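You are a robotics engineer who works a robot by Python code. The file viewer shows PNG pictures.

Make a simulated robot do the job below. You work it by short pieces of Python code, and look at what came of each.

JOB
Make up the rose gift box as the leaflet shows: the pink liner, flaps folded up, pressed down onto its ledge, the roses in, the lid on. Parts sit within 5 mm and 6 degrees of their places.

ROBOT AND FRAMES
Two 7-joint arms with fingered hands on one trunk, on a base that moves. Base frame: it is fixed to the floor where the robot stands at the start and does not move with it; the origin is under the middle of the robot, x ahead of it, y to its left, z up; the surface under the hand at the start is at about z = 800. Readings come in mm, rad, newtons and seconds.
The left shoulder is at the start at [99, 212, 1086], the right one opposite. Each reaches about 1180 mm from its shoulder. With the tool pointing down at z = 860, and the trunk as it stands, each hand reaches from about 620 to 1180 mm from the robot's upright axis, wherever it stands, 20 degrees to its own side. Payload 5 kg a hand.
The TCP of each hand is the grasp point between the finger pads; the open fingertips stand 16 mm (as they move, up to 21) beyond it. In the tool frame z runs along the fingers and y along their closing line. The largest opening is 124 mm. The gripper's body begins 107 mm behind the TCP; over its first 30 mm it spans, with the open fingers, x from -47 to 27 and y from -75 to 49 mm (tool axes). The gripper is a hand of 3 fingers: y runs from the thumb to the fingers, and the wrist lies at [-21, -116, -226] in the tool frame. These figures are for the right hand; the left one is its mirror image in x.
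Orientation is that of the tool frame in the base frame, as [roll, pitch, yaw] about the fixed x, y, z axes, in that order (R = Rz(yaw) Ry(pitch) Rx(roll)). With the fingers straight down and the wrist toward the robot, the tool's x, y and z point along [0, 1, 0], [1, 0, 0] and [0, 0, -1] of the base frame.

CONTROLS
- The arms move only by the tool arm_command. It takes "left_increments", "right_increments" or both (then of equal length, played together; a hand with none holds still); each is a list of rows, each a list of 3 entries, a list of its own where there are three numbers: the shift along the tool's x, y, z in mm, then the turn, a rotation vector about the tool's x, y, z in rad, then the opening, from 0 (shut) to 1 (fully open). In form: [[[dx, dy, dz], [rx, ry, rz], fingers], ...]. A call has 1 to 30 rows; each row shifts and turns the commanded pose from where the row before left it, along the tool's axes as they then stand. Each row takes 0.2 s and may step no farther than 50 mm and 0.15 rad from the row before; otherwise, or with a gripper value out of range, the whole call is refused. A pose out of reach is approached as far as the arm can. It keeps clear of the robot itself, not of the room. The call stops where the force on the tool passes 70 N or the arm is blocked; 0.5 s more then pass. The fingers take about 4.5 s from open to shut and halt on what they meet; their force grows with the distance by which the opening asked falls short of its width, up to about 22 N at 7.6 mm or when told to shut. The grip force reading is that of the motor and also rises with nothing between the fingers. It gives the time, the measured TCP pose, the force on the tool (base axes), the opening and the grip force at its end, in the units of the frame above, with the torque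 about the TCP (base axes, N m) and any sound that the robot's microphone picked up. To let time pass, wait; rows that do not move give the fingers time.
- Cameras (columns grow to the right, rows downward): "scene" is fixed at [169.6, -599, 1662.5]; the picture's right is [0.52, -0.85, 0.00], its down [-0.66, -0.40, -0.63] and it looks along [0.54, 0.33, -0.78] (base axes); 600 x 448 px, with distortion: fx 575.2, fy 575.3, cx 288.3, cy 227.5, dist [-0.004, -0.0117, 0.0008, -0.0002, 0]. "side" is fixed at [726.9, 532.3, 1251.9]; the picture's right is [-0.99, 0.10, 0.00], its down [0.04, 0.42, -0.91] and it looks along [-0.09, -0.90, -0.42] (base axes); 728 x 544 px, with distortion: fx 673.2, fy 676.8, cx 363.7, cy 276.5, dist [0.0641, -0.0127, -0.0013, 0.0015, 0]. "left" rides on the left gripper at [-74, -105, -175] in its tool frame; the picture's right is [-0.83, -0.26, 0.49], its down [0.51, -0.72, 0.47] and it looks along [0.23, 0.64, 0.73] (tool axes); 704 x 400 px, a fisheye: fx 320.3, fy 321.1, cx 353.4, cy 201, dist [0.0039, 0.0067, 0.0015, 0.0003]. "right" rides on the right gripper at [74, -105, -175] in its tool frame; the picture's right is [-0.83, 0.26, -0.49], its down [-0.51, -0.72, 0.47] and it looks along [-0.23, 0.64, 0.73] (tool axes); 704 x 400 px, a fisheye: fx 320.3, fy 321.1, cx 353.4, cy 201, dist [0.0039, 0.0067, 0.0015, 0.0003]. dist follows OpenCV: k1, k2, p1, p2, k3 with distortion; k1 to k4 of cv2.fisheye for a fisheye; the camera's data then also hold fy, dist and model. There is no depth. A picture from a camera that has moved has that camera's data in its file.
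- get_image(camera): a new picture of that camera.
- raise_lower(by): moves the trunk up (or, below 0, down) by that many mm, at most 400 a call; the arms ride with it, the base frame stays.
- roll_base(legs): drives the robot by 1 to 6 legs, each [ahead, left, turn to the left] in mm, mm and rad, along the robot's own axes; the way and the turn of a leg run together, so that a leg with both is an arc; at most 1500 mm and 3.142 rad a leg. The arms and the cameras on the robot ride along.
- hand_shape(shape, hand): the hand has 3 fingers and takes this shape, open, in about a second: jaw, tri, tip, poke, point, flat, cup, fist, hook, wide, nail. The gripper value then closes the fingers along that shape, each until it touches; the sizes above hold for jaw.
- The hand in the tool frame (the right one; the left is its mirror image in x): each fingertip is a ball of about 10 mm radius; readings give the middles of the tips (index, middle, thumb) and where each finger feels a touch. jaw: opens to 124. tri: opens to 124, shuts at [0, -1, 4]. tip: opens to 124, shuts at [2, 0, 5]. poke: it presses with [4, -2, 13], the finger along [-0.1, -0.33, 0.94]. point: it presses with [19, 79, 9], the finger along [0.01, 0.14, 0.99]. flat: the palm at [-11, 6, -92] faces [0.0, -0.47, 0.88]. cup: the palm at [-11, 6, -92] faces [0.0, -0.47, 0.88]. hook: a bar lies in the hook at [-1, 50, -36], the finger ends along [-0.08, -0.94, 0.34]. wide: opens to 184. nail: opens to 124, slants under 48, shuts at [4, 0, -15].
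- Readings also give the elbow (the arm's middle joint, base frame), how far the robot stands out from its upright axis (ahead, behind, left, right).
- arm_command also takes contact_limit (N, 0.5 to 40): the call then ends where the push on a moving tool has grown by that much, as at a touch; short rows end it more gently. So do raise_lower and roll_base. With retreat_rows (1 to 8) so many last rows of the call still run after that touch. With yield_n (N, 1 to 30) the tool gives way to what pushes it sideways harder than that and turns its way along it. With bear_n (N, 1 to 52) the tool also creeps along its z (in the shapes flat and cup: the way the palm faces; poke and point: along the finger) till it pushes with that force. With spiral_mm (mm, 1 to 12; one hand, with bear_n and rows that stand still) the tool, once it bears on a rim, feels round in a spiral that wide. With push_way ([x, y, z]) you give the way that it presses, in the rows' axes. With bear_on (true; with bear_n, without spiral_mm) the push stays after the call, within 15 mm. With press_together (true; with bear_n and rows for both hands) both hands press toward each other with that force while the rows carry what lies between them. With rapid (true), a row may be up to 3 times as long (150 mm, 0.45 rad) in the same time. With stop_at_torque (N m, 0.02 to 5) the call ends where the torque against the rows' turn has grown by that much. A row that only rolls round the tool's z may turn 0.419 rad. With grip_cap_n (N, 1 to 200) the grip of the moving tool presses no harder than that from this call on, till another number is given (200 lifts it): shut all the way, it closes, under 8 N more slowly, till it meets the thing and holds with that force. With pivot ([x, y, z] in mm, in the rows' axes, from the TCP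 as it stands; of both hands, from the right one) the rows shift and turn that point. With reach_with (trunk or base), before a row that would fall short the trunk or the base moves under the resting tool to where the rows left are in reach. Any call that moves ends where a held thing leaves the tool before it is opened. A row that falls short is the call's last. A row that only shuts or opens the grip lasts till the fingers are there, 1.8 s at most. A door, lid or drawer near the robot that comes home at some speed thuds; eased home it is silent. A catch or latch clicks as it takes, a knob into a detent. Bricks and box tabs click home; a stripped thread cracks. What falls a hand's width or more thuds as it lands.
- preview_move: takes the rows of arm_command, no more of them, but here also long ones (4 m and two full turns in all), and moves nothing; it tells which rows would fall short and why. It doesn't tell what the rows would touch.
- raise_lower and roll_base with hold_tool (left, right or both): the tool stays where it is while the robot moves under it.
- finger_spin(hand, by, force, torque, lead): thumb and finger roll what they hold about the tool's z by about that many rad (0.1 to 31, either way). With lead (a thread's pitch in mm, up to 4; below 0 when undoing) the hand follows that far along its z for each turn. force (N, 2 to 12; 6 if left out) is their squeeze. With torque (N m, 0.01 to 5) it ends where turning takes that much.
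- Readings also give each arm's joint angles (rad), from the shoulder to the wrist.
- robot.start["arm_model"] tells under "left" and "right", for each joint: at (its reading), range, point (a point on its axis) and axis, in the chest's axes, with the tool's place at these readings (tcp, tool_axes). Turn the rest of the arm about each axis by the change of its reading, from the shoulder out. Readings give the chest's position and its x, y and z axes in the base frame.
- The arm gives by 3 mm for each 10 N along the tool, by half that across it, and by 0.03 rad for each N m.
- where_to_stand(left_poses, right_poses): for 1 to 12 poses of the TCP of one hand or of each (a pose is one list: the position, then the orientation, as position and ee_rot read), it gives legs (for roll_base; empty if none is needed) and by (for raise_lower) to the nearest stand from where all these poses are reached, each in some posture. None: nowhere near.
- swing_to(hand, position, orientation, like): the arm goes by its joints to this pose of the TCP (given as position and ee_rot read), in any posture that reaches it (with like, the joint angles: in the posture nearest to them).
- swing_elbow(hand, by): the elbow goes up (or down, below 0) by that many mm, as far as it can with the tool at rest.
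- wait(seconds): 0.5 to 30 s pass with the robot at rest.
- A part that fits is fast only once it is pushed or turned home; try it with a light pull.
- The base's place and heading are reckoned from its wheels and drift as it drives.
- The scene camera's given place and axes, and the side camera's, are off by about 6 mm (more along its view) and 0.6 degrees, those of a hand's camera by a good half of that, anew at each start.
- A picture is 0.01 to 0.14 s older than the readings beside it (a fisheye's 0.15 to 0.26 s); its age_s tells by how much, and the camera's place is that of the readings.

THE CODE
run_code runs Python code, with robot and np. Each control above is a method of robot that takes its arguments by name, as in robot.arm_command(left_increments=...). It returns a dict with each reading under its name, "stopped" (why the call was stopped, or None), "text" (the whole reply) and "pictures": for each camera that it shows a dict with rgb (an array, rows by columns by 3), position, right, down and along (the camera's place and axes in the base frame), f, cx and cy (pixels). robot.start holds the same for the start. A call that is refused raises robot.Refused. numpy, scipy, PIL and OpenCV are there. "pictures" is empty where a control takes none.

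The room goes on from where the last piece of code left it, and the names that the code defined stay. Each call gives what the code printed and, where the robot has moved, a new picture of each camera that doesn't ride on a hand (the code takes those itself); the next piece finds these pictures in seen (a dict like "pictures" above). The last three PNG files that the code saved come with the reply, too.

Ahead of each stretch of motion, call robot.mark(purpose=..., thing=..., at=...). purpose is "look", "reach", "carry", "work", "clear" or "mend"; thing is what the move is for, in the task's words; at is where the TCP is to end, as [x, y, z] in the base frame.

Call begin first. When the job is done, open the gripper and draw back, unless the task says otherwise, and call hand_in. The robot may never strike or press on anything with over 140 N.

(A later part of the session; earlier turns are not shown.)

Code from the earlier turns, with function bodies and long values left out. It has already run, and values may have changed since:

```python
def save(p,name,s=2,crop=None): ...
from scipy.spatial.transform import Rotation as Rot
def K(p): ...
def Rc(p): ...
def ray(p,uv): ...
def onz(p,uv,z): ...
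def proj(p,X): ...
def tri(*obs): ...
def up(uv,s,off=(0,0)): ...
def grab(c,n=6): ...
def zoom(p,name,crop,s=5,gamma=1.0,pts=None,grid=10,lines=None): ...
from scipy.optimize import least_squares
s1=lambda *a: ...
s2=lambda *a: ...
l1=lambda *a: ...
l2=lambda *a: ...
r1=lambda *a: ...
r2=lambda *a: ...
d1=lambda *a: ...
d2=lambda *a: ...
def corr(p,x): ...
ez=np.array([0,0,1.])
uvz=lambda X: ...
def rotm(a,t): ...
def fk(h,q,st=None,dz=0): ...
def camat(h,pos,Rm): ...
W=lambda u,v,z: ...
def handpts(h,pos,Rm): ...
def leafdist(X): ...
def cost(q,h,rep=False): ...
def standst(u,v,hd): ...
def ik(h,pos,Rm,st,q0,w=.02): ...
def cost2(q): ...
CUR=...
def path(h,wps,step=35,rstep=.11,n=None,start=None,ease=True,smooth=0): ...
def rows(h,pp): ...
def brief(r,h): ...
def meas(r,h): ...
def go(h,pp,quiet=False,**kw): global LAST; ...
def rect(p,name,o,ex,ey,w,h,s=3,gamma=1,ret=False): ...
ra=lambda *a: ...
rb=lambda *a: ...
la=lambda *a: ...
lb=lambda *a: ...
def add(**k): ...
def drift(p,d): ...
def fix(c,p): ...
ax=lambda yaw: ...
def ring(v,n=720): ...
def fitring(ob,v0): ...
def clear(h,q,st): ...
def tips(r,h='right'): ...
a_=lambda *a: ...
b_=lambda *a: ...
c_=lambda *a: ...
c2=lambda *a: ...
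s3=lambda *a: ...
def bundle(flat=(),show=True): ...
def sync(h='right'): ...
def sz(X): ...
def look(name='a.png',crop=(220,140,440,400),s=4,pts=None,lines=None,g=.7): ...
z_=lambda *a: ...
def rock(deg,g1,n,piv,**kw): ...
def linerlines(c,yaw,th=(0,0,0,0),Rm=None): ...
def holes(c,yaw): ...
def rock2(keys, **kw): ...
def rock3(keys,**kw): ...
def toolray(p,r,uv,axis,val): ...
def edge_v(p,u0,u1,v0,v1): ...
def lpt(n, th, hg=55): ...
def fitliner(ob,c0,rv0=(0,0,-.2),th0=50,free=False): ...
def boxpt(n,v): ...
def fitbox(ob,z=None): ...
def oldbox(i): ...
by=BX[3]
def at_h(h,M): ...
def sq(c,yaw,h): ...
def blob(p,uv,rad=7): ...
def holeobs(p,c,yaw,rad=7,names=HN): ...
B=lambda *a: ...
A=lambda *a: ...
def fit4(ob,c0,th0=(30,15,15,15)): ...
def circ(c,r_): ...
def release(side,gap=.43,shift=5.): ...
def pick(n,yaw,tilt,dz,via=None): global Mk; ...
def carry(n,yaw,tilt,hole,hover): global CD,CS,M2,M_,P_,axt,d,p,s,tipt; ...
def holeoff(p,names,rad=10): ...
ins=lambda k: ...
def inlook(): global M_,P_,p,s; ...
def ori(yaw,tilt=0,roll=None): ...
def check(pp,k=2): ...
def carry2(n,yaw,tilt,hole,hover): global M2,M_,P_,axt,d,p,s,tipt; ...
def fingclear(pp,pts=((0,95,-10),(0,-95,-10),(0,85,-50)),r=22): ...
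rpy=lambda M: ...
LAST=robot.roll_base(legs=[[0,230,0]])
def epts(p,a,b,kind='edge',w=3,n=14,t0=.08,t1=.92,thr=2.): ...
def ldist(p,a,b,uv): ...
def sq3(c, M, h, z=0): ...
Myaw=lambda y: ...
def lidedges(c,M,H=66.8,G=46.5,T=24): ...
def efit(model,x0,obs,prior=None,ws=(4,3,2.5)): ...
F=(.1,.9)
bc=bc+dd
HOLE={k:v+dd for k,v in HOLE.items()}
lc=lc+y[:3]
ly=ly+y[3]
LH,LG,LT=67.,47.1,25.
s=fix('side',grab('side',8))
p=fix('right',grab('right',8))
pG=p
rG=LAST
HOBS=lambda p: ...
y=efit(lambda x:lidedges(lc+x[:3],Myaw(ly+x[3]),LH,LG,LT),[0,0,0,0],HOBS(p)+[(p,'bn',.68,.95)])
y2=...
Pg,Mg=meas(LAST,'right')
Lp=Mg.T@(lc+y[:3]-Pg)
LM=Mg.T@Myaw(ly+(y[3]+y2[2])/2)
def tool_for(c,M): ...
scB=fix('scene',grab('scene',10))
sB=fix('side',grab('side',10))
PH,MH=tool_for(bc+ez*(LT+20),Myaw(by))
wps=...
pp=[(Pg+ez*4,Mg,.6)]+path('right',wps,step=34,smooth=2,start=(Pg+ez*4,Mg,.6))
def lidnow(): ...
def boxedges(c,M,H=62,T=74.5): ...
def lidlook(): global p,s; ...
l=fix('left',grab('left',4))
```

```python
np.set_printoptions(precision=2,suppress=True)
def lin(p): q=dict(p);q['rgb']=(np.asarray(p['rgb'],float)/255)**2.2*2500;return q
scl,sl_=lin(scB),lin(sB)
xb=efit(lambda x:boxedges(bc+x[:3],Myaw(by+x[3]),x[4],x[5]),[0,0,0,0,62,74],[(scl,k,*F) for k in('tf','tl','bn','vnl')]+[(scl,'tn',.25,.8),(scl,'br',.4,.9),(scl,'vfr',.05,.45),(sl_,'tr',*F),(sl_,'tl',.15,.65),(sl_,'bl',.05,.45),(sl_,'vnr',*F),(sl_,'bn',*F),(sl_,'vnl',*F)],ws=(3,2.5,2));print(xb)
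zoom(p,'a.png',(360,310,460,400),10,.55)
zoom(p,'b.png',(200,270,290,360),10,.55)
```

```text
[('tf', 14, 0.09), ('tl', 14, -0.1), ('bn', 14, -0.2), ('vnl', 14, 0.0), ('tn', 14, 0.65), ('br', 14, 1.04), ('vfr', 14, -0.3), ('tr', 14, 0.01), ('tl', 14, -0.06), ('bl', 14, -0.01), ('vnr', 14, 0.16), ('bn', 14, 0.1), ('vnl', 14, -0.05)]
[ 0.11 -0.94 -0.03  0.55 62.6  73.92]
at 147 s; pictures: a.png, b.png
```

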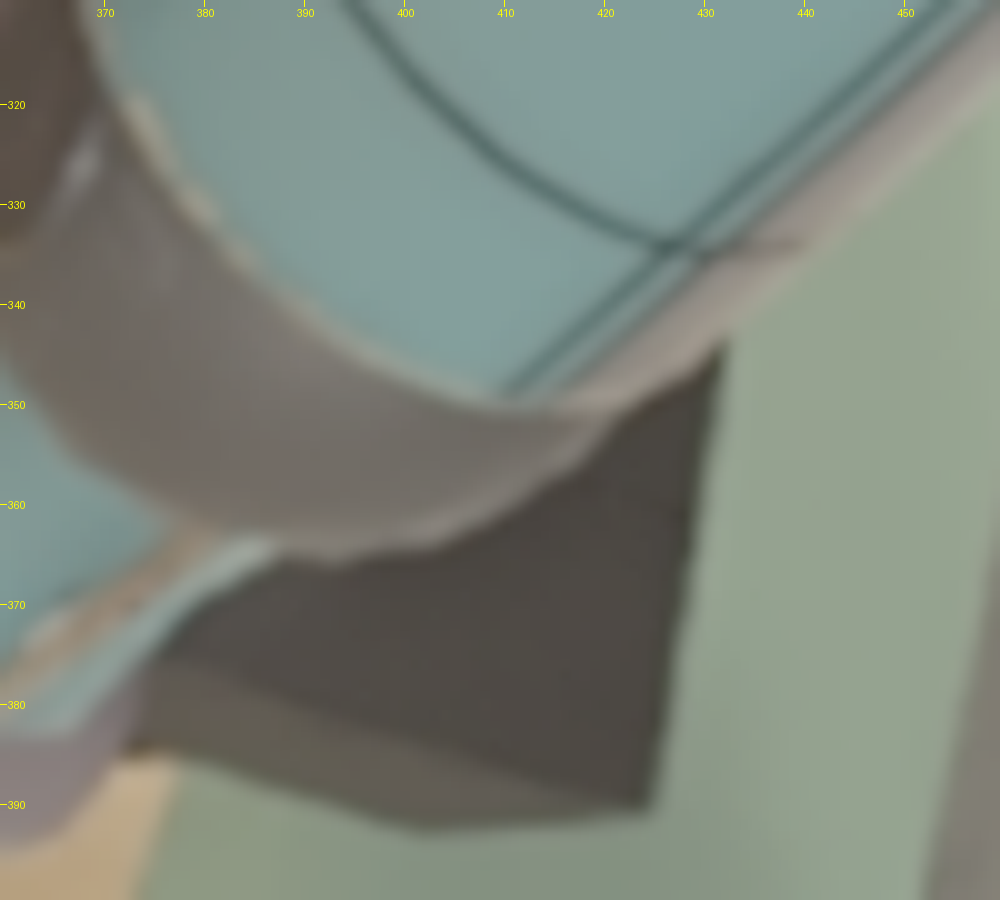

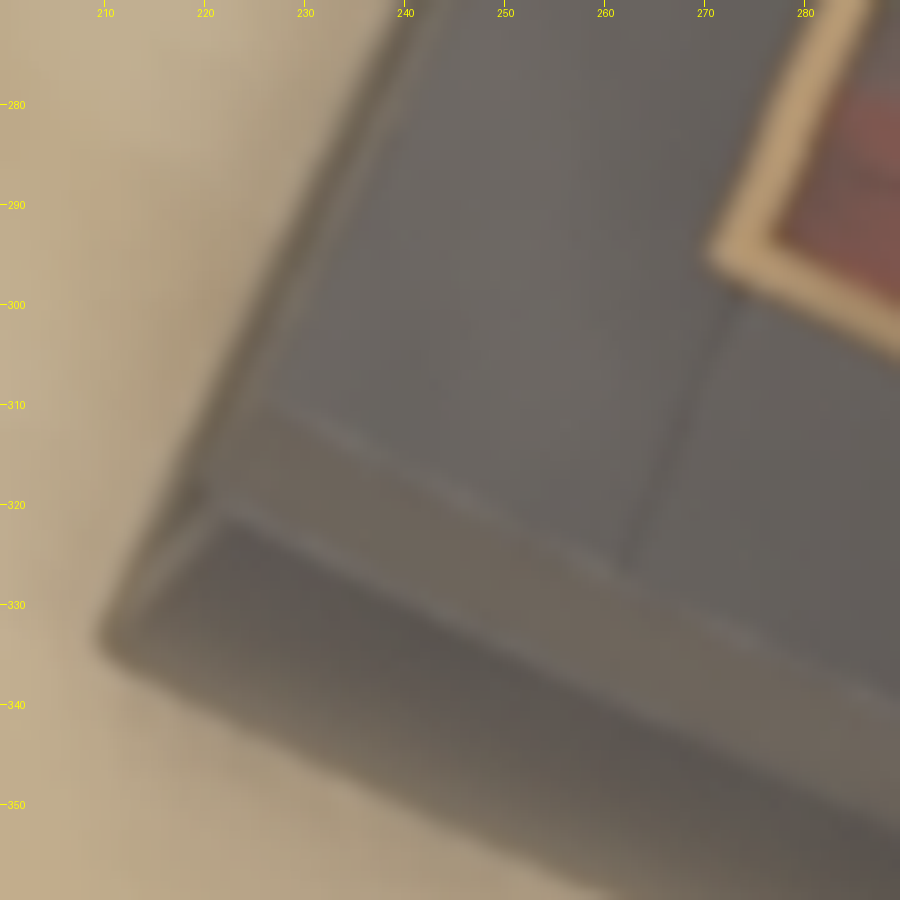

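```python
pl=lin(p);sl2=lin(s);c0,ML0=lidnow()
A_=lambda uv:up(uv,10,(200,270));B_=lambda uv:up(uv,10,(360,310));C_=lambda uv:up(uv,5,(195,135))
lpts=[((-1,1,0),A_((268,400))),((-1,1,-1),A_((197,478))),((-1,-1,0),B_((656,814))),((-1,-1,-1),B_((425,836))),((1,1,0),C_((579,71)))]
bpts=[((-1,1,0),A_((222,515))),((-1,1,-1),A_((94,646)))]
E=lidedges(c0+[0,2.2,0],ML0,LH,LG,LT);B=boxedges(bc+[-1,0,0],Myaw(by),62.4,74)
DL=[(pl,k,epts(pl,*E[k],'ridge' if k[0]=='g' else 'edge',w=4,t0=a,t1=b)) for k,a,b in(('gf',.08,.7),('gl',*F),('gn',.45,.92),('tf',.05,.3),('tr',.76,.97),('bn',.03,.17))]
DB=[(pl,k,epts(pl,*B[k],w=2.5,t0=a,t1=b)) for k,a,b in(('tf',.25,.75),('bl',.1,.8),('bn',.4,.95))]
SL=[(sl2,k,epts(sl2,*E[k],'ridge' if k[0]=='g' else 'edge',w=2,t0=a,t1=b)) for k,a,b in(('tr',.12,.7),('bl',.03,.18),('tl',.05,.65),('vnl',.15,.85),('gn',.1,.45),('gr',.1,.9))]
SB=[(sl2,k,epts(sl_,*B[k],w=2,t0=a,t1=b)) for k,a,b in(('tr',*F),('tl',.15,.65),('bl',.05,.45),('vnr',*F),('bn',*F),('vnl',*F))]
def mods(x):
    cl,Ml=c0+Myaw(by)@x[:3],Myaw(by)@Rot.from_rotvec(np.radians(x[3:6])).as_matrix()
    cb,Mb_=bc+Myaw(by)@x[6:9],Myaw(by)@Rot.from_rotvec(np.radians(x[9:12])).as_matrix()
    return cl,Ml,cb,Mb_
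r0v=np.degrees(Rot.from_matrix(Myaw(by).T@ML0).as_rotvec());print('lid rot by reading',r0v,'offset by reading',(c0-bc)@Myaw(by))
def f(x,ws=1,show=False):
    cl,Ml,cb,Mb_=mods(x);lh,bh,bt,lt=x[12:16];E=lidedges(cl,Ml,lh,LG,lt);B=boxedges(cb,Mb_,bh,bt)
    s2=corr(sl2,np.r_[x[16:18],0,0,0,0]);o=[]
    for k,uv in lpts:o.append((proj(p,[cl+Ml@(np.array(k)*[lh,lh,lt])])[0]-uv)/.5)
    for k,uv in bpts:o.append((proj(p,[cb+Mb_@(np.array(k)*[bh,bh,bt])])[0]-uv)/.5)
    o+=[ldist(p,*E[k],uv)/.9 for _,k,uv in DL]+[ldist(p,*B[k],uv)/.9 for _,k,uv in DB]
    o+=[ldist(s2,*E[k],uv)/.6*ws for _,k,uv in SL]+[ldist(s2,*B[k],uv)/.6*ws for _,k,uv in SB]
    if show:print([round(float(np.mean(np.abs(v))),2) if len(v) else None for v in o])
    o+=[(x[3:6]-r0v)/.6,x[9:11]/.25,[(x[11]-.3)/.4,x[2]/1.5,x[8]/1.5,(lh-67)/.4,(bh-62.4)/.4,(bt-74.2)/.7,(lt-25)/.5],x[16:18]/5]
    return np.concatenate(o)
for ws in(0,1):
    x=least_squares(f,np.r_[np.zeros(12),67,62.4,74,25,0,0],args=(ws,),loss='soft_l1',diff_step=None).x;f(x,ws,True)
    cl,Ml,cb,Mb_=mods(x);rel=(cl-cb)@Mb_;rrot=np.degrees(Rot.from_matrix(Mb_.T@Ml).as_rotvec());print(ws,x,'\n rel',rel,rrot)
```

```text
lid rot by reading [ 0.11 -0.4  -0.41] offset by reading [-0.96 -3.76 44.63]
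[2.01, 0.42, 0.42, 0.56, 0.77, 1.27, 1.57, 0.1, 0.25, 2.0, 0.12, 0.16, 0.46, 0.08, 0.21, 0.13, 0.0, 0.0, 0.0, 0.0, 0.0, 0.0, 0.0, 0.0, 0.0, 0.0, 0.0, 0.0]
0 [-0.93  1.09 -0.78 -0.    0.11 -0.35 -1.91 -0.21  0.81  0.46 -0.16  0.6
 67.04 62.61 74.16 25.1   0.    0.  ] 
 rel [ 0.12 -2.12 43.05] [-0.47  0.27 -0.95]
[1.82, 0.41, 0.4, 0.47, 0.71, 2.01, 1.32, 0.07, 0.21, 2.09, 0.08, 0.19, 0.47, 0.14, 0.24, 0.42, 0.21, 0.16, 0.22, 0.51, 0.05, 0.43, 0.12, 0.99, 0.15, 0.21, 0.26, 0.42]
1 [-0.96  1.04 -0.91 -0.33 -0.22 -0.35 -1.03  0.   -0.4   0.15 -0.04  0.78
 67.07 62.81 73.89 25.19  1.21  0.76] 
 rel [-0.89 -2.6  44.13] [-0.48 -0.18 -1.13]
at 147 s; pictures: none, as the robot has not moved
```

```python
def lidmove(d,rv=(0,0,0)):
    P_,M_,g=CUR['right'];c=P_+M_@Lp+Myaw(by)@np.array(d,float);Mn=Rot.from_rotvec(Myaw(by)@np.radians(rv)).as_matrix()@M_
    return (c-Mn@Lp,Mn)
pH,sH,rH,xH=p,s,LAST,x
a1=lidmove((.4,2.3,-9),(.2,.1,.9));a2=lidmove((.4,2.3,-15),(.2,.1,.9))
r=go('right',path('right',[a1,a2],step=5),contact_limit=4)
lidlook();zoom(p,'c.png',(200,270,290,360),10,.55);print(lidnow(),(lidnow()[0]-c0)@Myaw(by))
```

```text
stop None t 148.7 {'position': [855.1, -543.9, 904.7], 'ee_rot': [3.108, -0.003, 1.35], 'force': [0.9, -0.7, -0.4], 'moment': [0.01, 0.07, -0.02], 'opening': 134.6, 'grasp_force': 13.6, 'shape': 'wide', 'fingertips': [[8.7, 76.6, -0.4], [-16.5, 76.0, 2.0], [-0.3, -73.8, 0.8]], 'touch': [[8.8, 68.6, -5.2], [-15.4, 67.8, 1.9], [-0.5, -64.8, -7.2]], 'joint angles': [-0.586, 2.093, 1.138, 1.55, 1.506, -0.813, 0.396], 'elbow': [288.8, -530.8, 1172.5]} {}
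(array([ 857.13, -547.06,  914.68]), array([[ 0.98,  0.22, -0.  ],
       [-0.22,  0.98, -0.01],
       [ 0.  ,  0.01,  1.  ]])) [  1.43   3.51 -13.72]
at 149 s; pictures: scene, side, b.png, a.png, c.png
```

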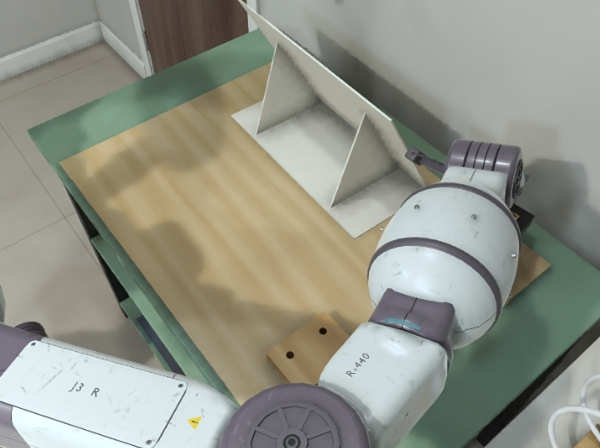

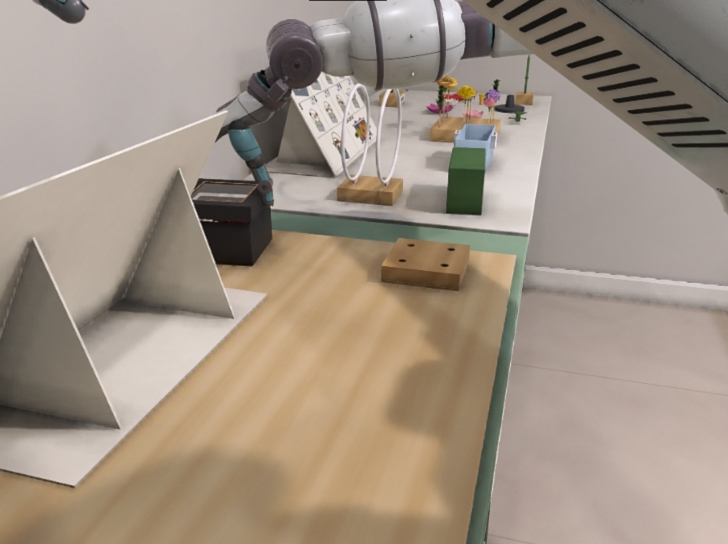

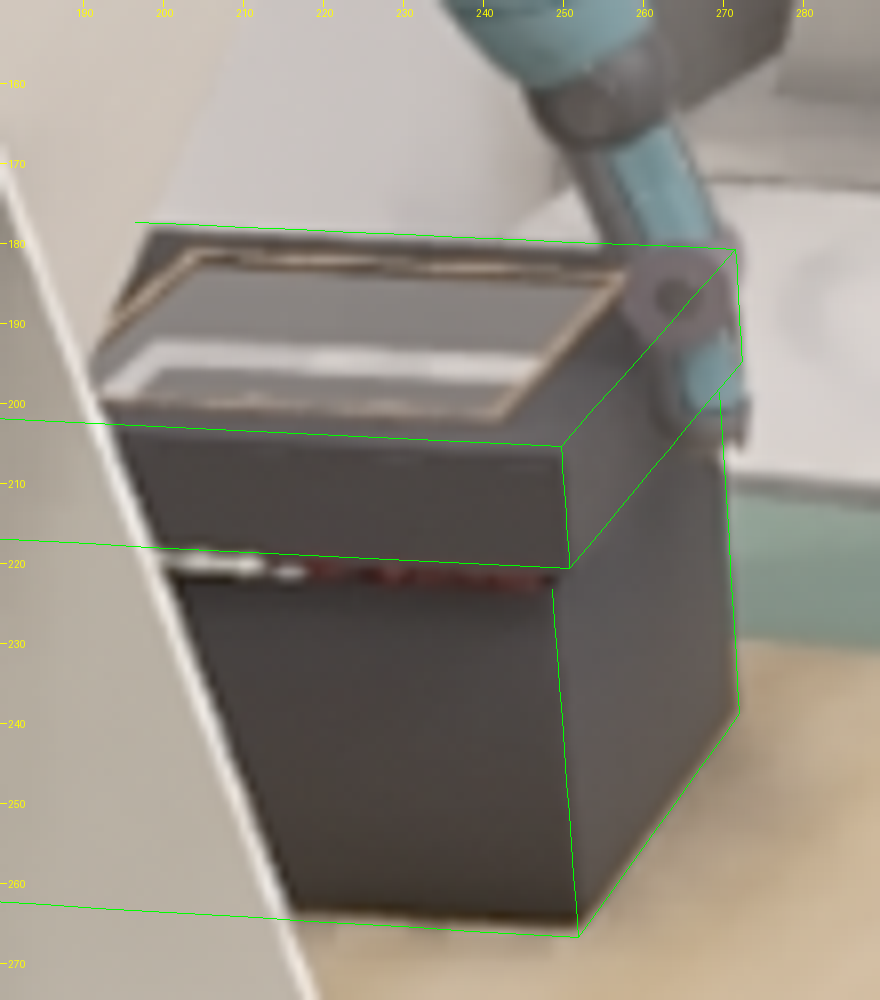

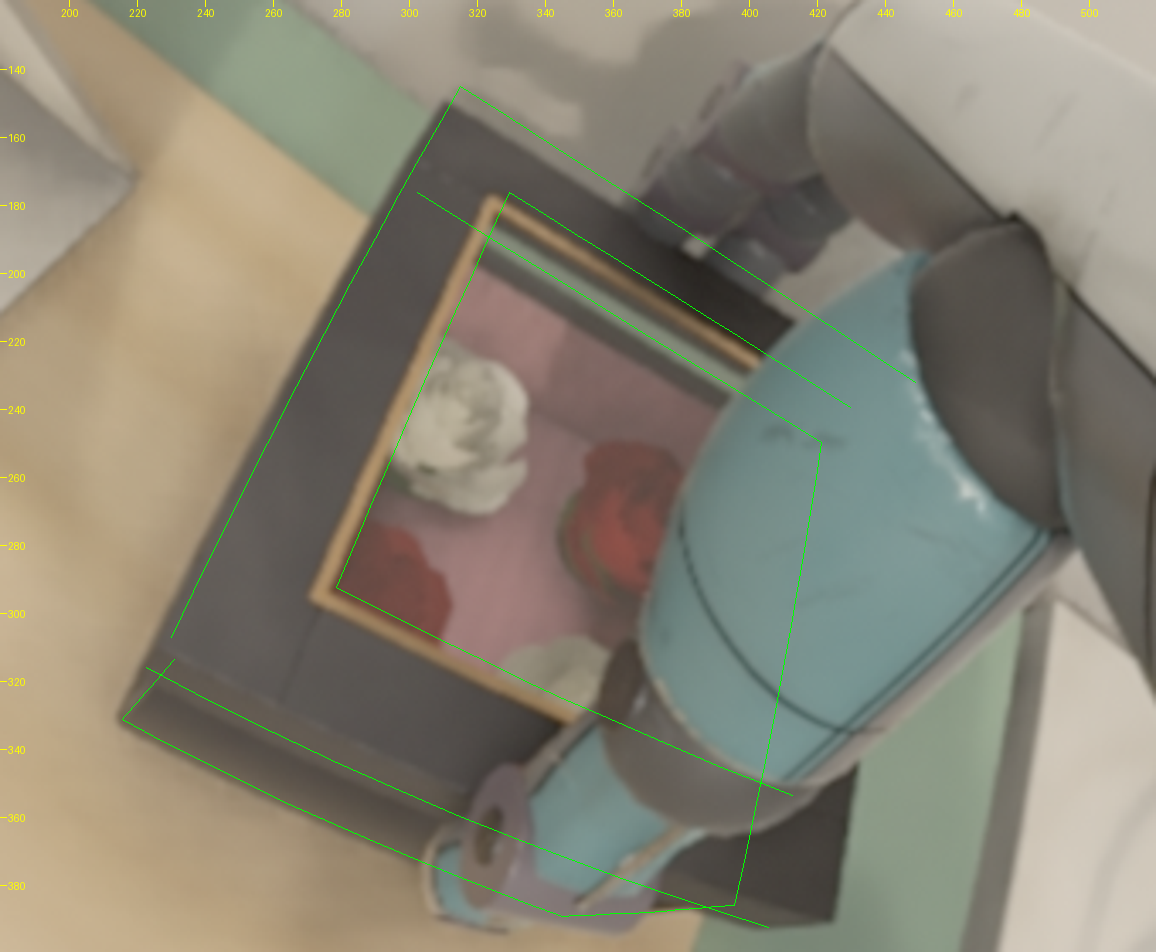

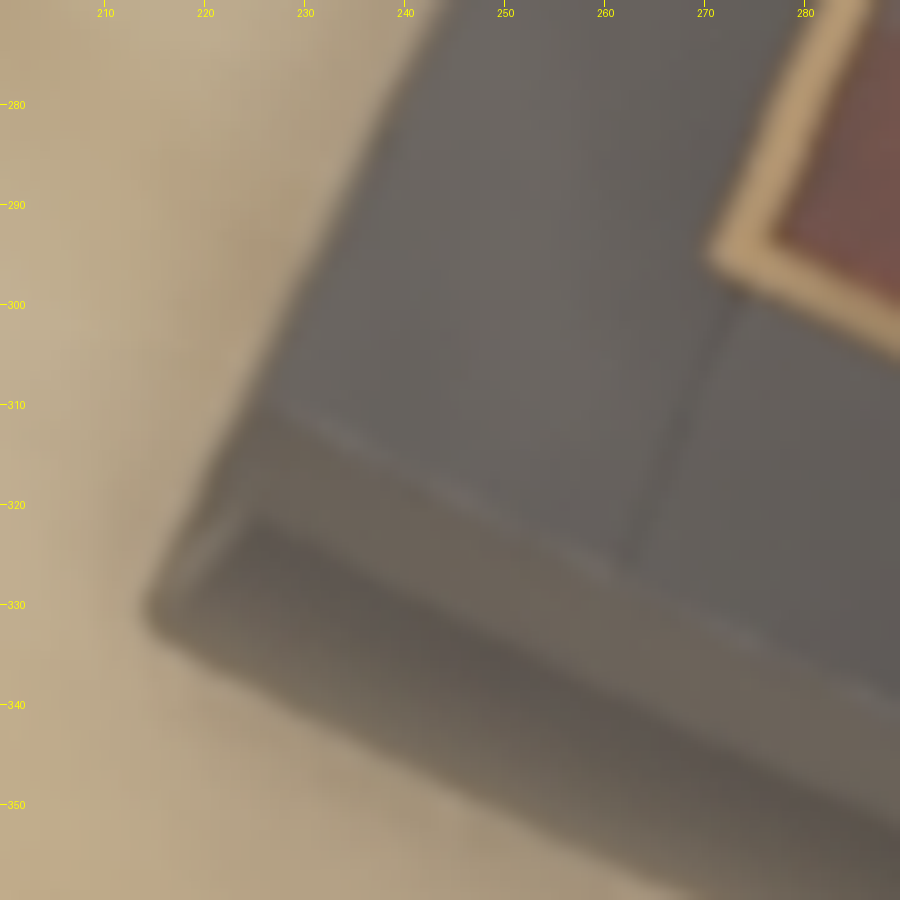

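```python
pl=lin(p);sl2=lin(s);c0,ML0=lidnow()
bpts=[((-1,1,-1),A_((139,620)))]
E=lidedges(c0+[0,0,-1.3],ML0,LH,LG,LT);B=boxedges(bc+[-1.7,0,0],Myaw(by),62.4,74)
DB=[(pl,k,epts(pl,*B[k],w=2.5,t0=a,t1=b)) for k,a,b in(('tf',.25,.7),('bn',.4,.95))]+[(pl,'vnl',np.array([A_((245,525)),A_((205,575))]*3))]
SL=[(sl2,k,epts(sl2,*E[k],'ridge' if k[0]=='g' else 'edge',w=2,t0=a,t1=b)) for k,a,b in(('tr',.12,.7),('tl',.05,.65),('vnl',.15,.85),('gn',.1,.45),('gr',.1,.9),('gf',.6,.9))]
r0v=np.degrees(Rot.from_matrix(Myaw(by).T@ML0).as_rotvec())
for ws in(0,1):
    x=least_squares(f,np.r_[np.zeros(12),67,62.4,74,25,0,0],args=(ws,),loss='soft_l1').x;f(x,ws,True)
    cl,Ml,cb,Mb_=mods(x);rel=(cl-cb)@Mb_;rrot=np.degrees(Rot.from_matrix(Mb_.T@Ml).as_rotvec());print(ws,x,'\n rel',rel,rrot)
```

```text
[1.97, 0.4, 0.44, 0.57, 0.77, 2.12, 0.1, 0.24, 2.01, 0.12, 0.16, 0.45, 0.07, 0.12, 0.33, 0.0, 0.0, 0.0, 0.0, 0.0, 0.0, 0.0, 0.0, 0.0, 0.0, 0.0, 0.0]
0 [-0.66  1.57 -3.5   0.23  0.52  0.74 -1.3   0.42 -0.83  0.12 -0.04  0.33
 67.   62.24 74.16 25.08  0.    0.  ] 
 rel [ 1.12  0.95 28.24] [0.11 0.56 0.41]
[1.91, 0.28, 0.4, 0.42, 0.66, 2.12, 0.07, 0.18, 2.08, 0.08, 0.2, 0.49, 0.12, 0.22, 0.42, 0.12, 0.26, 0.22, 0.1, 0.43, 0.17, 0.12, 0.99, 0.15, 0.2, 0.23, 0.38]
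1 [-0.68  1.53 -3.61 -0.12  0.2   0.71 -0.28  0.48 -2.52  0.06 -0.02  0.7
 67.03 62.65 73.96 25.12  0.41  2.9 ] 
 rel [ 0.1   0.83 29.82] [-0.17  0.23  0.01]
at 149 s; pictures: none, as the robot has not moved
```

```python
r=go('right',path('right',[lidmove((-.4,-.6,-2),(0,-.15,-.1)),lidmove((-.5,-.7,-30),(0,-.15,-.1))],step=2.2,ease=False),contact_limit=5)
lidlook();zoom(s,'c.png',(180,150,290,275),8,.6);print(lidnow(),(lidnow()[0]-c0)@Myaw(by));print(r['text'][:300])
```

```text
stop stopped in row 14 (right hand): the force on the tool changed by as much as was asked; the commanded pose now lies on the row's line, as far along as the tool got t 152.3 {'position': [854.7, -543.8, 876.6], 'ee_rot': [3.106, -0.003, 1.349], 'force': [0.6, -0.2, 2.0], 'moment': [0.03, 0.0, 0.0], 'opening': 132.8, 'grasp_force': 13.8, 'shape': 'wide', 'fingertips': [[8.6, 76.1, 1.0], [-14.8, 75.4, 2.3], [-0.1, -74.8, 0.0]], 'touch': [[9.2, 67.9, -5.2], [-15.8, 68.8, 2.3], [0.1, -64.9, -7.0]], 'joint angles': [-0.609, 2.091, 1.114, 1.557, 1.48, -0.766, 0.419], 'elbow': [286.5, -528.3, 1161.0]} {}
(array([ 856.71, -546.95,  886.59]), array([[ 0.98,  0.22, -0.01],
       [-0.22,  0.98, -0.  ],
       [ 0.  ,  0.01,  1.  ]])) [ -0.43   0.   -28.09]
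clock: 152.3
left_position: [956.6, -23.7, 1179.3]
left_ee_rot: [-2.574, -0.343, 1.778]
left_force: [-0.2, 0.2, -0.7]
left_moment: [0.0, 0.02, 0.01]
left_opening: 123.7
left_grasp_force: 0.1
left_shape: jaw
left_fingertips: [[-9.0, 70.9, 3.8], [15.6, 71.8, 5.3], [-0.6, -71.4, 1.7]]
left_joint angles
at 152 s; pictures: scene, side, b.png, a.png, c.png
```

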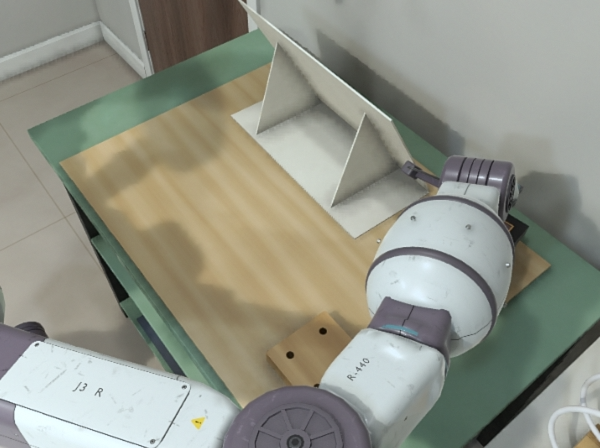

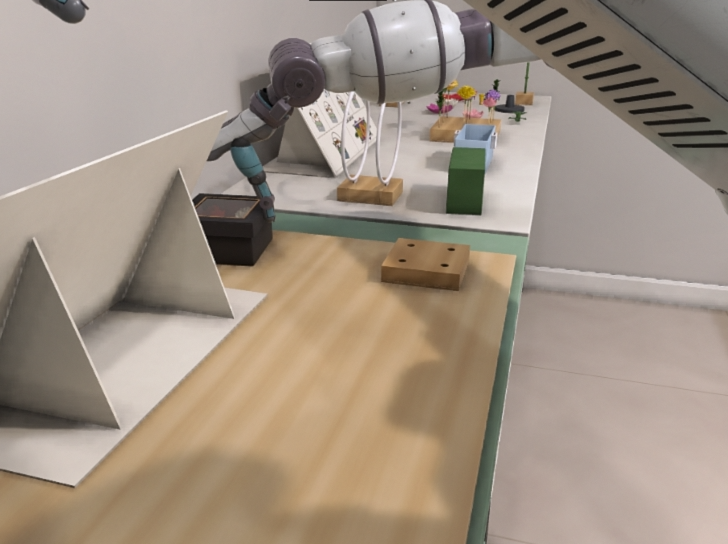

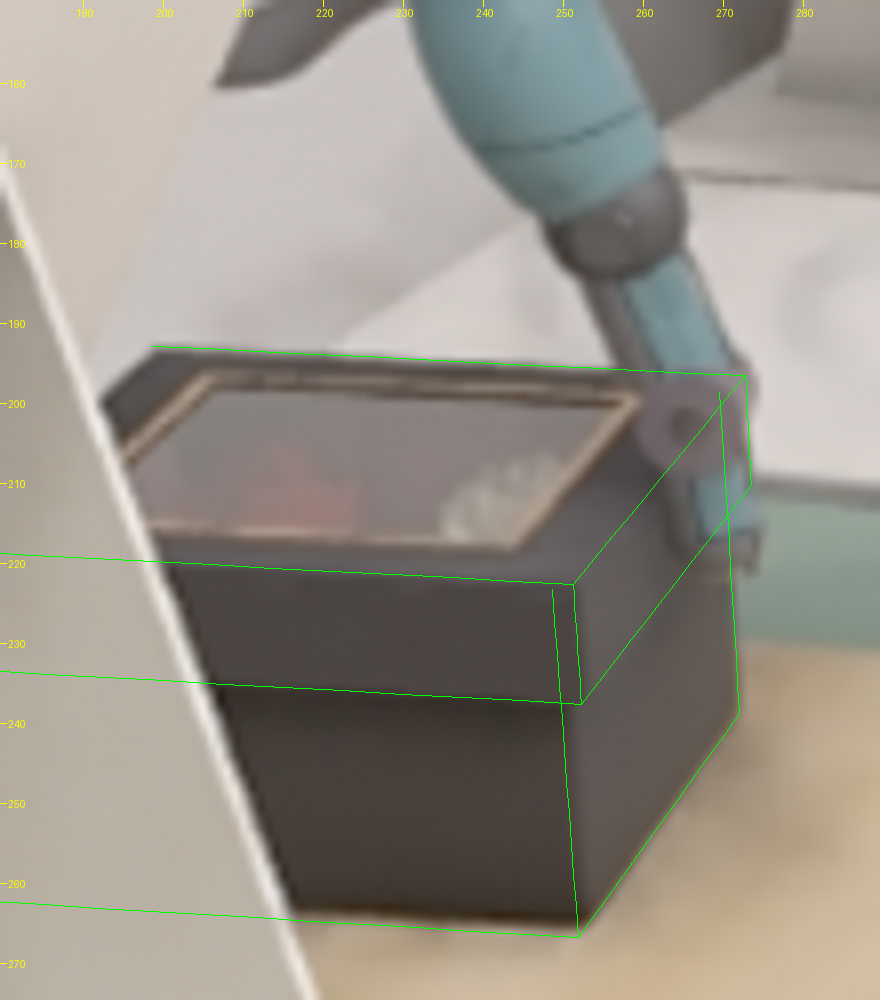

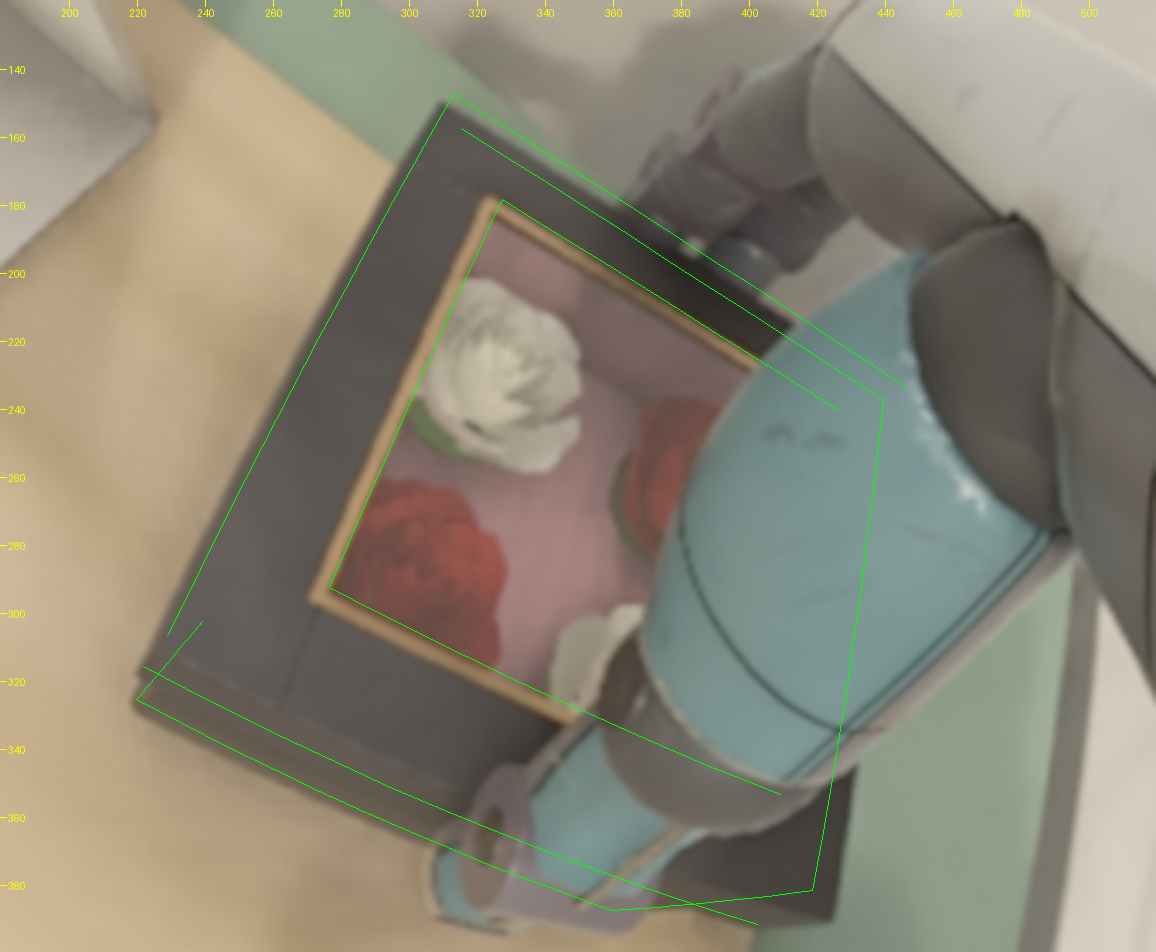

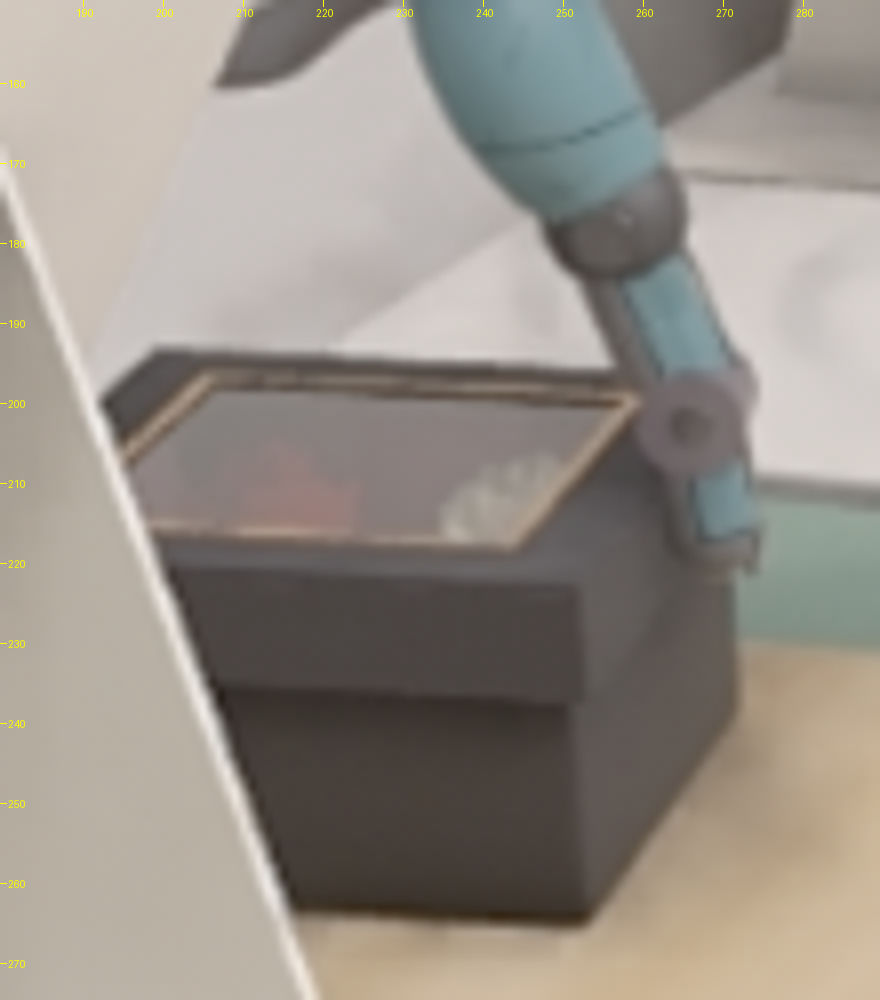

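```python
sync();P_,M_,g=CUR['right']
robot.mark(purpose='work',thing='lid',at=P_.tolist())
r=go('right',[(P_,M_,g)]*6,bear_n=12)
s=fix('side',grab('side',10));zoom(s,'c.png',(180,150,290,275),8,.6);print(lidnow()[0]);print([t for t in r['text'].split('\n') if not t.startswith(('left','right_'))])
```

```text
stop None t 153.6 {'position': [854.4, -543.4, 873.6], 'ee_rot': [3.104, -0.004, 1.349], 'force': [2.2, -0.4, 9.6], 'mean force': [0.46, -0.02, 7.84], 'moment': [-0.02, 0.09, 0.06], 'opening': 133.8, 'grasp_force': 13.9, 'shape': 'wide', 'fingertips': [[7.7, 76.8, 0.6], [-16.8, 74.8, 2.8], [-0.1, -74.8, 0.0]], 'touch': [[8.8, 68.1, -6.9], [-16.0, 67.9, 2.9], [-0.3, -65.4, -9.2]], 'joint angles': [-0.613, 2.093, 1.112, 1.553, 1.48, -0.759, 0.417], 'elbow': [290.9, -531.1, 1161.1]} {}
[ 856.38 -546.56  883.59]
['clock: 153.6', "right joints allow a turn about the tool's z of: [2.443, -1.92]", 'trunk travel left (down, up): [-279.0, 285.0]', 'robot x, y, heading: [192.8, 166.1, -0.39]', 'stands out: [980.0, 297.0, 423.0, 697.0]', 'chest position: [267.3, 137.5, 1101.4]', 'chest axes: [[0.7497, -0.3059, -0.5868], [0.3774, 0.926, -0.0005], [0.5435, -0.2211, 0.8098]]']
at 154 s; pictures: scene, side, c.png
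```

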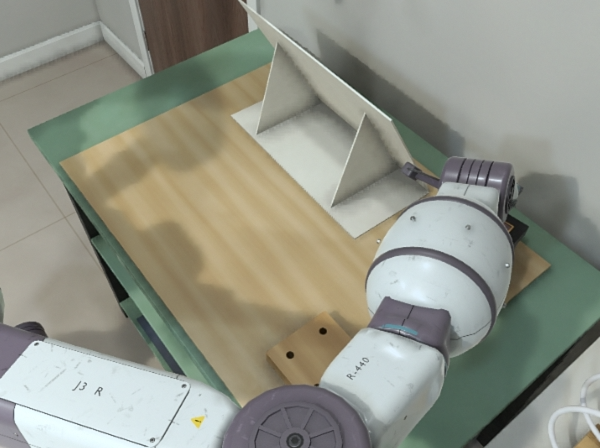

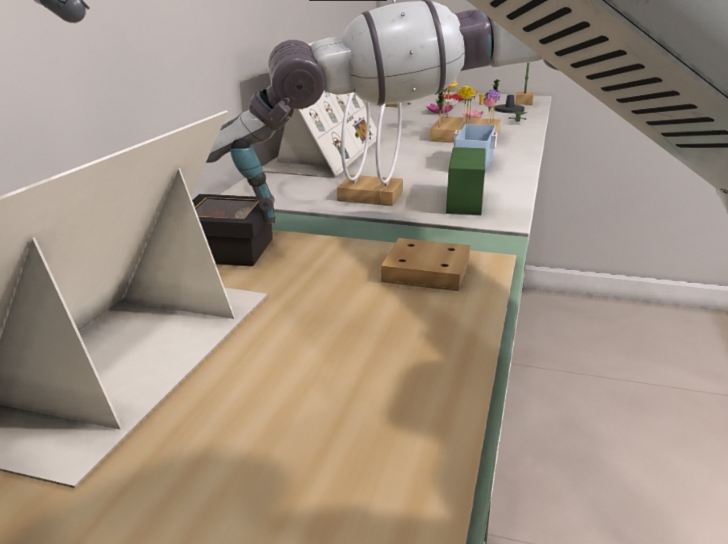

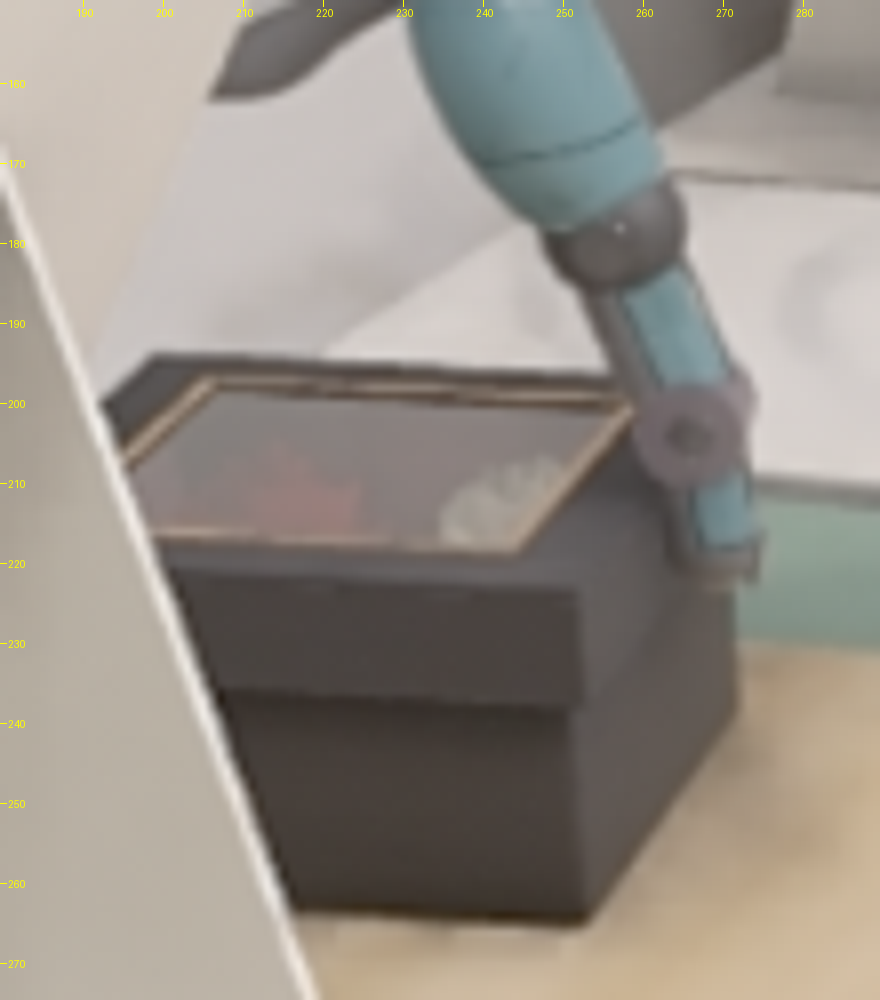

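```python
sync();P_,M_,g=CUR['right'];PE=np.array([665,-420,990.])
pp=[(P_+ez*1,M_,.76),(P_+ez*1,M_,.86)]
pp+=path('right',[(P_+ez*55,M_),((780,-530,975),M_),(PE,M_)],step=34,smooth=1,start=pp[-1])
if check(pp,2):
    robot.mark(purpose='clear',thing='lid',at=PE.tolist())
    r=go('right',pp)
sc=fix('scene',grab('scene',10));s=fix('side',grab('side',10))
zoom(sc,'a.png',(405,175,535,305),8,.6,pts=[h+25*ez for h in HOLE.values()]);zoom(s,'b.png',(180,170,290,275),8,.6)
scl,sl2=lin(sc),lin(s)
xl=efit(lambda x:lidedges(bc+x[:3],Myaw(by)@Rot.from_rotvec(np.radians(x[3:6])).as_matrix(),LH,LG,LT),[-1,0,2,0,0,.5],[(scl,k,*F) for k in('tf','tl','gf','gl','gr','gn')]+[(sl2,'tr',*F),(sl2,'gr',*F),(sl2,'gn',*F),(sl2,'gl',.1,.7),(sl2,'vnr',.2,.8),(sl2,'bl',.05,.5)],ws=(3,2.5,2));print('lid',xl)
xb2=efit(lambda x:boxedges(bc+[x[0],x[1],xb[2]],Myaw(by+x[2]),xb[4],xb[5]),[-1,-1,.5],[(scl,'bn',*F),(scl,'vnl',.5,.9),(scl,'br',.4,.9),(sl2,'bl',.05,.45),(sl2,'vnr',.45,.9),(sl2,'bn',*F),(sl2,'vnl',.45,.9)],ws=(3,2.5,2));print('box',xb2,'was',xb)
```

```text
{'leaf': 69, 'hoop': 165, 'green': 226, 'wall': 74, 'low': 1036} 12 every row is in reach
stop None t 157.3 {'position': [664.4, -420.0, 984.1], 'ee_rot': [3.101, -0.002, 1.349], 'force': [0.6, 0.6, -0.4], 'moment': [-0.01, 0.0, 0.01], 'opening': 156.6, 'grasp_force': 0.0, 'shape': 'wide', 'fingertips': [[9.0, 88.3, -6.5], [-16.0, 87.3, -5.8], [0.5, -88.2, -7.7]], 'joint angles': [-0.295, 1.733, 1.143, 2.164, 1.379, -1.124, 0.649], 'elbow': [115.1, -534.3, 1142.1]} {}
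[('tf', 14, 0.05), ('tl', 14, -0.0), ('gf', 14, 0.13), ('gl', 14, 0.0), ('gr', 14, -0.01), ('gn', 14, -0.38), ('tr', 14, -0.06), ('gr', 0, None), ('gn', 14, 0.22), ('gl', 14, 0.24), ('vnr', 14, 0.15), ('bl', 14, -0.11)]
lid [-1.12 -0.87  3.3   0.32  0.21  0.96]
[('bn', 14, -0.09), ('vnl', 14, -0.38), ('br', 14, 0.82), ('bl', 14, 0.13), ('vnr', 14, -0.08), ('bn', 14, 0.11), ('vnl', 14, -0.05)]
box [-0.63 -0.11  1.14] was [ 0.11 -0.94 -0.03  0.55 62.6  73.92]
at 157 s; pictures: scene, side, a.png, b.png
```

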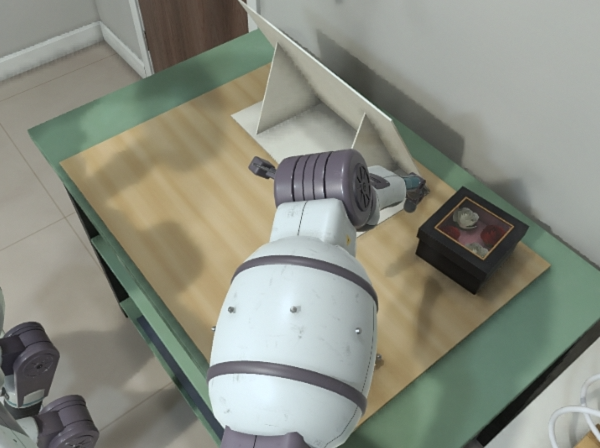

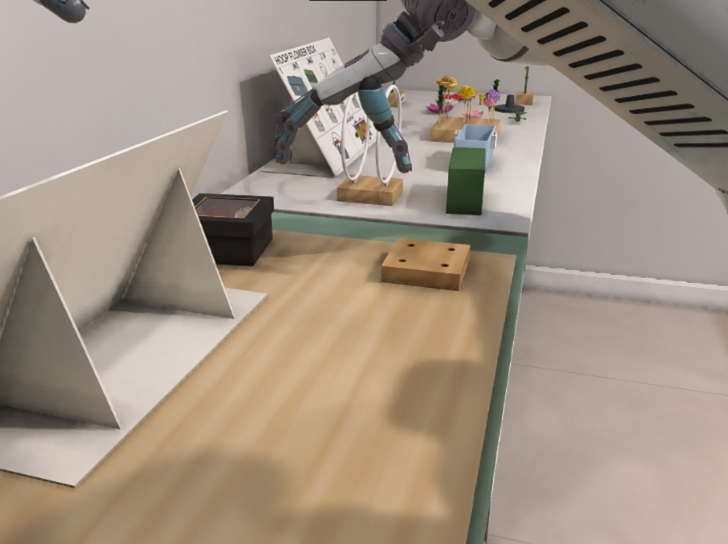

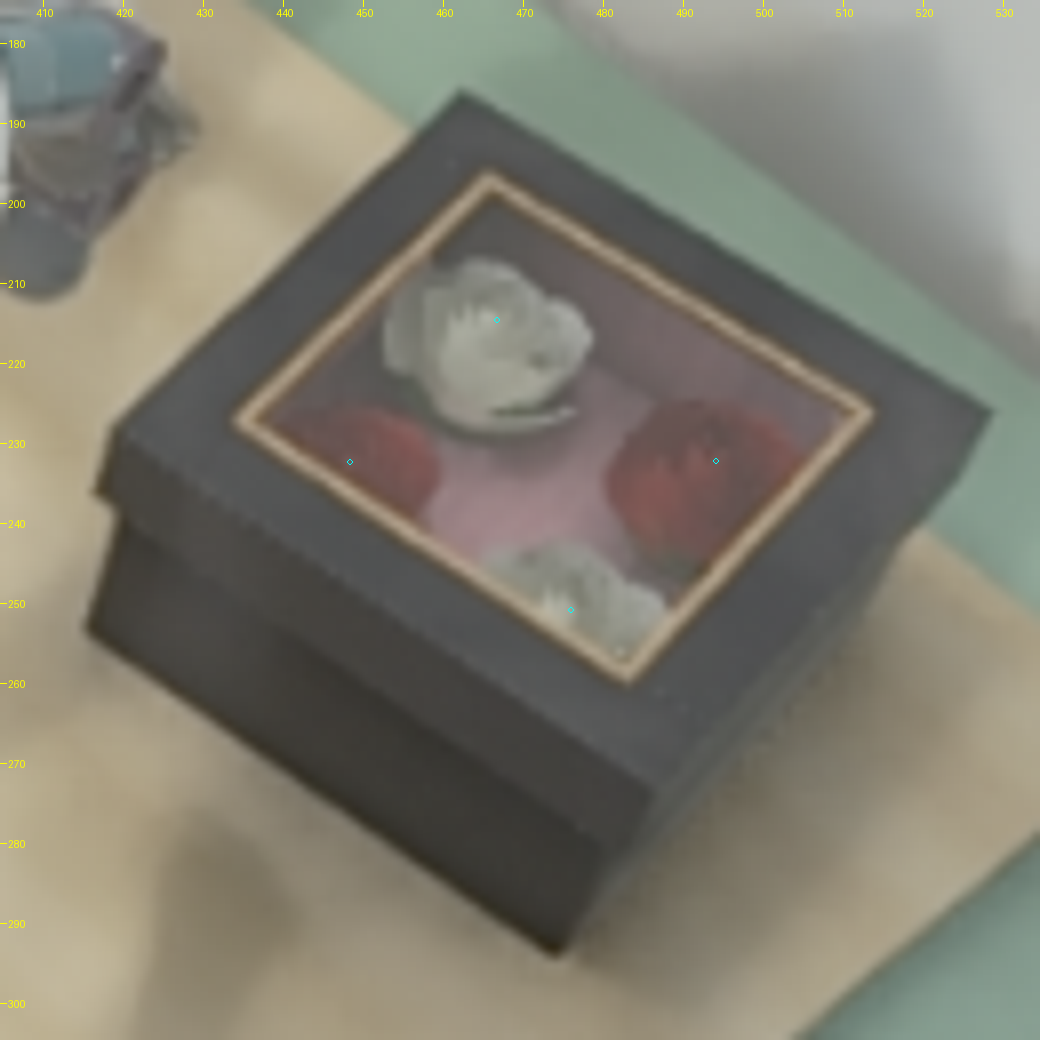

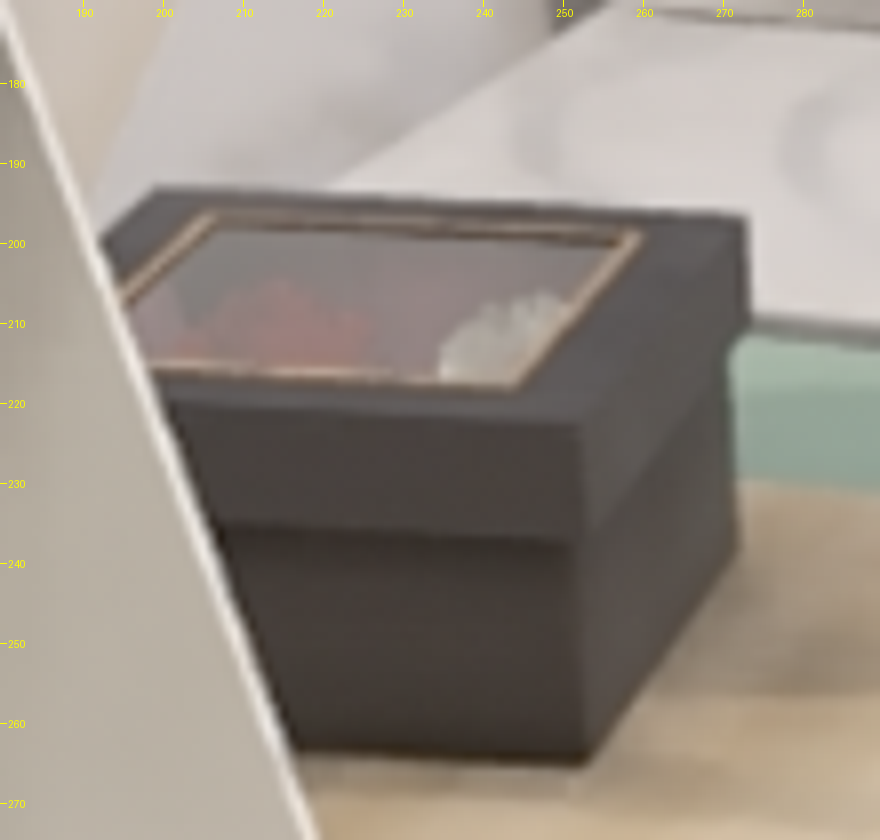

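Request:
hand_in()

```text
Handed in.
```

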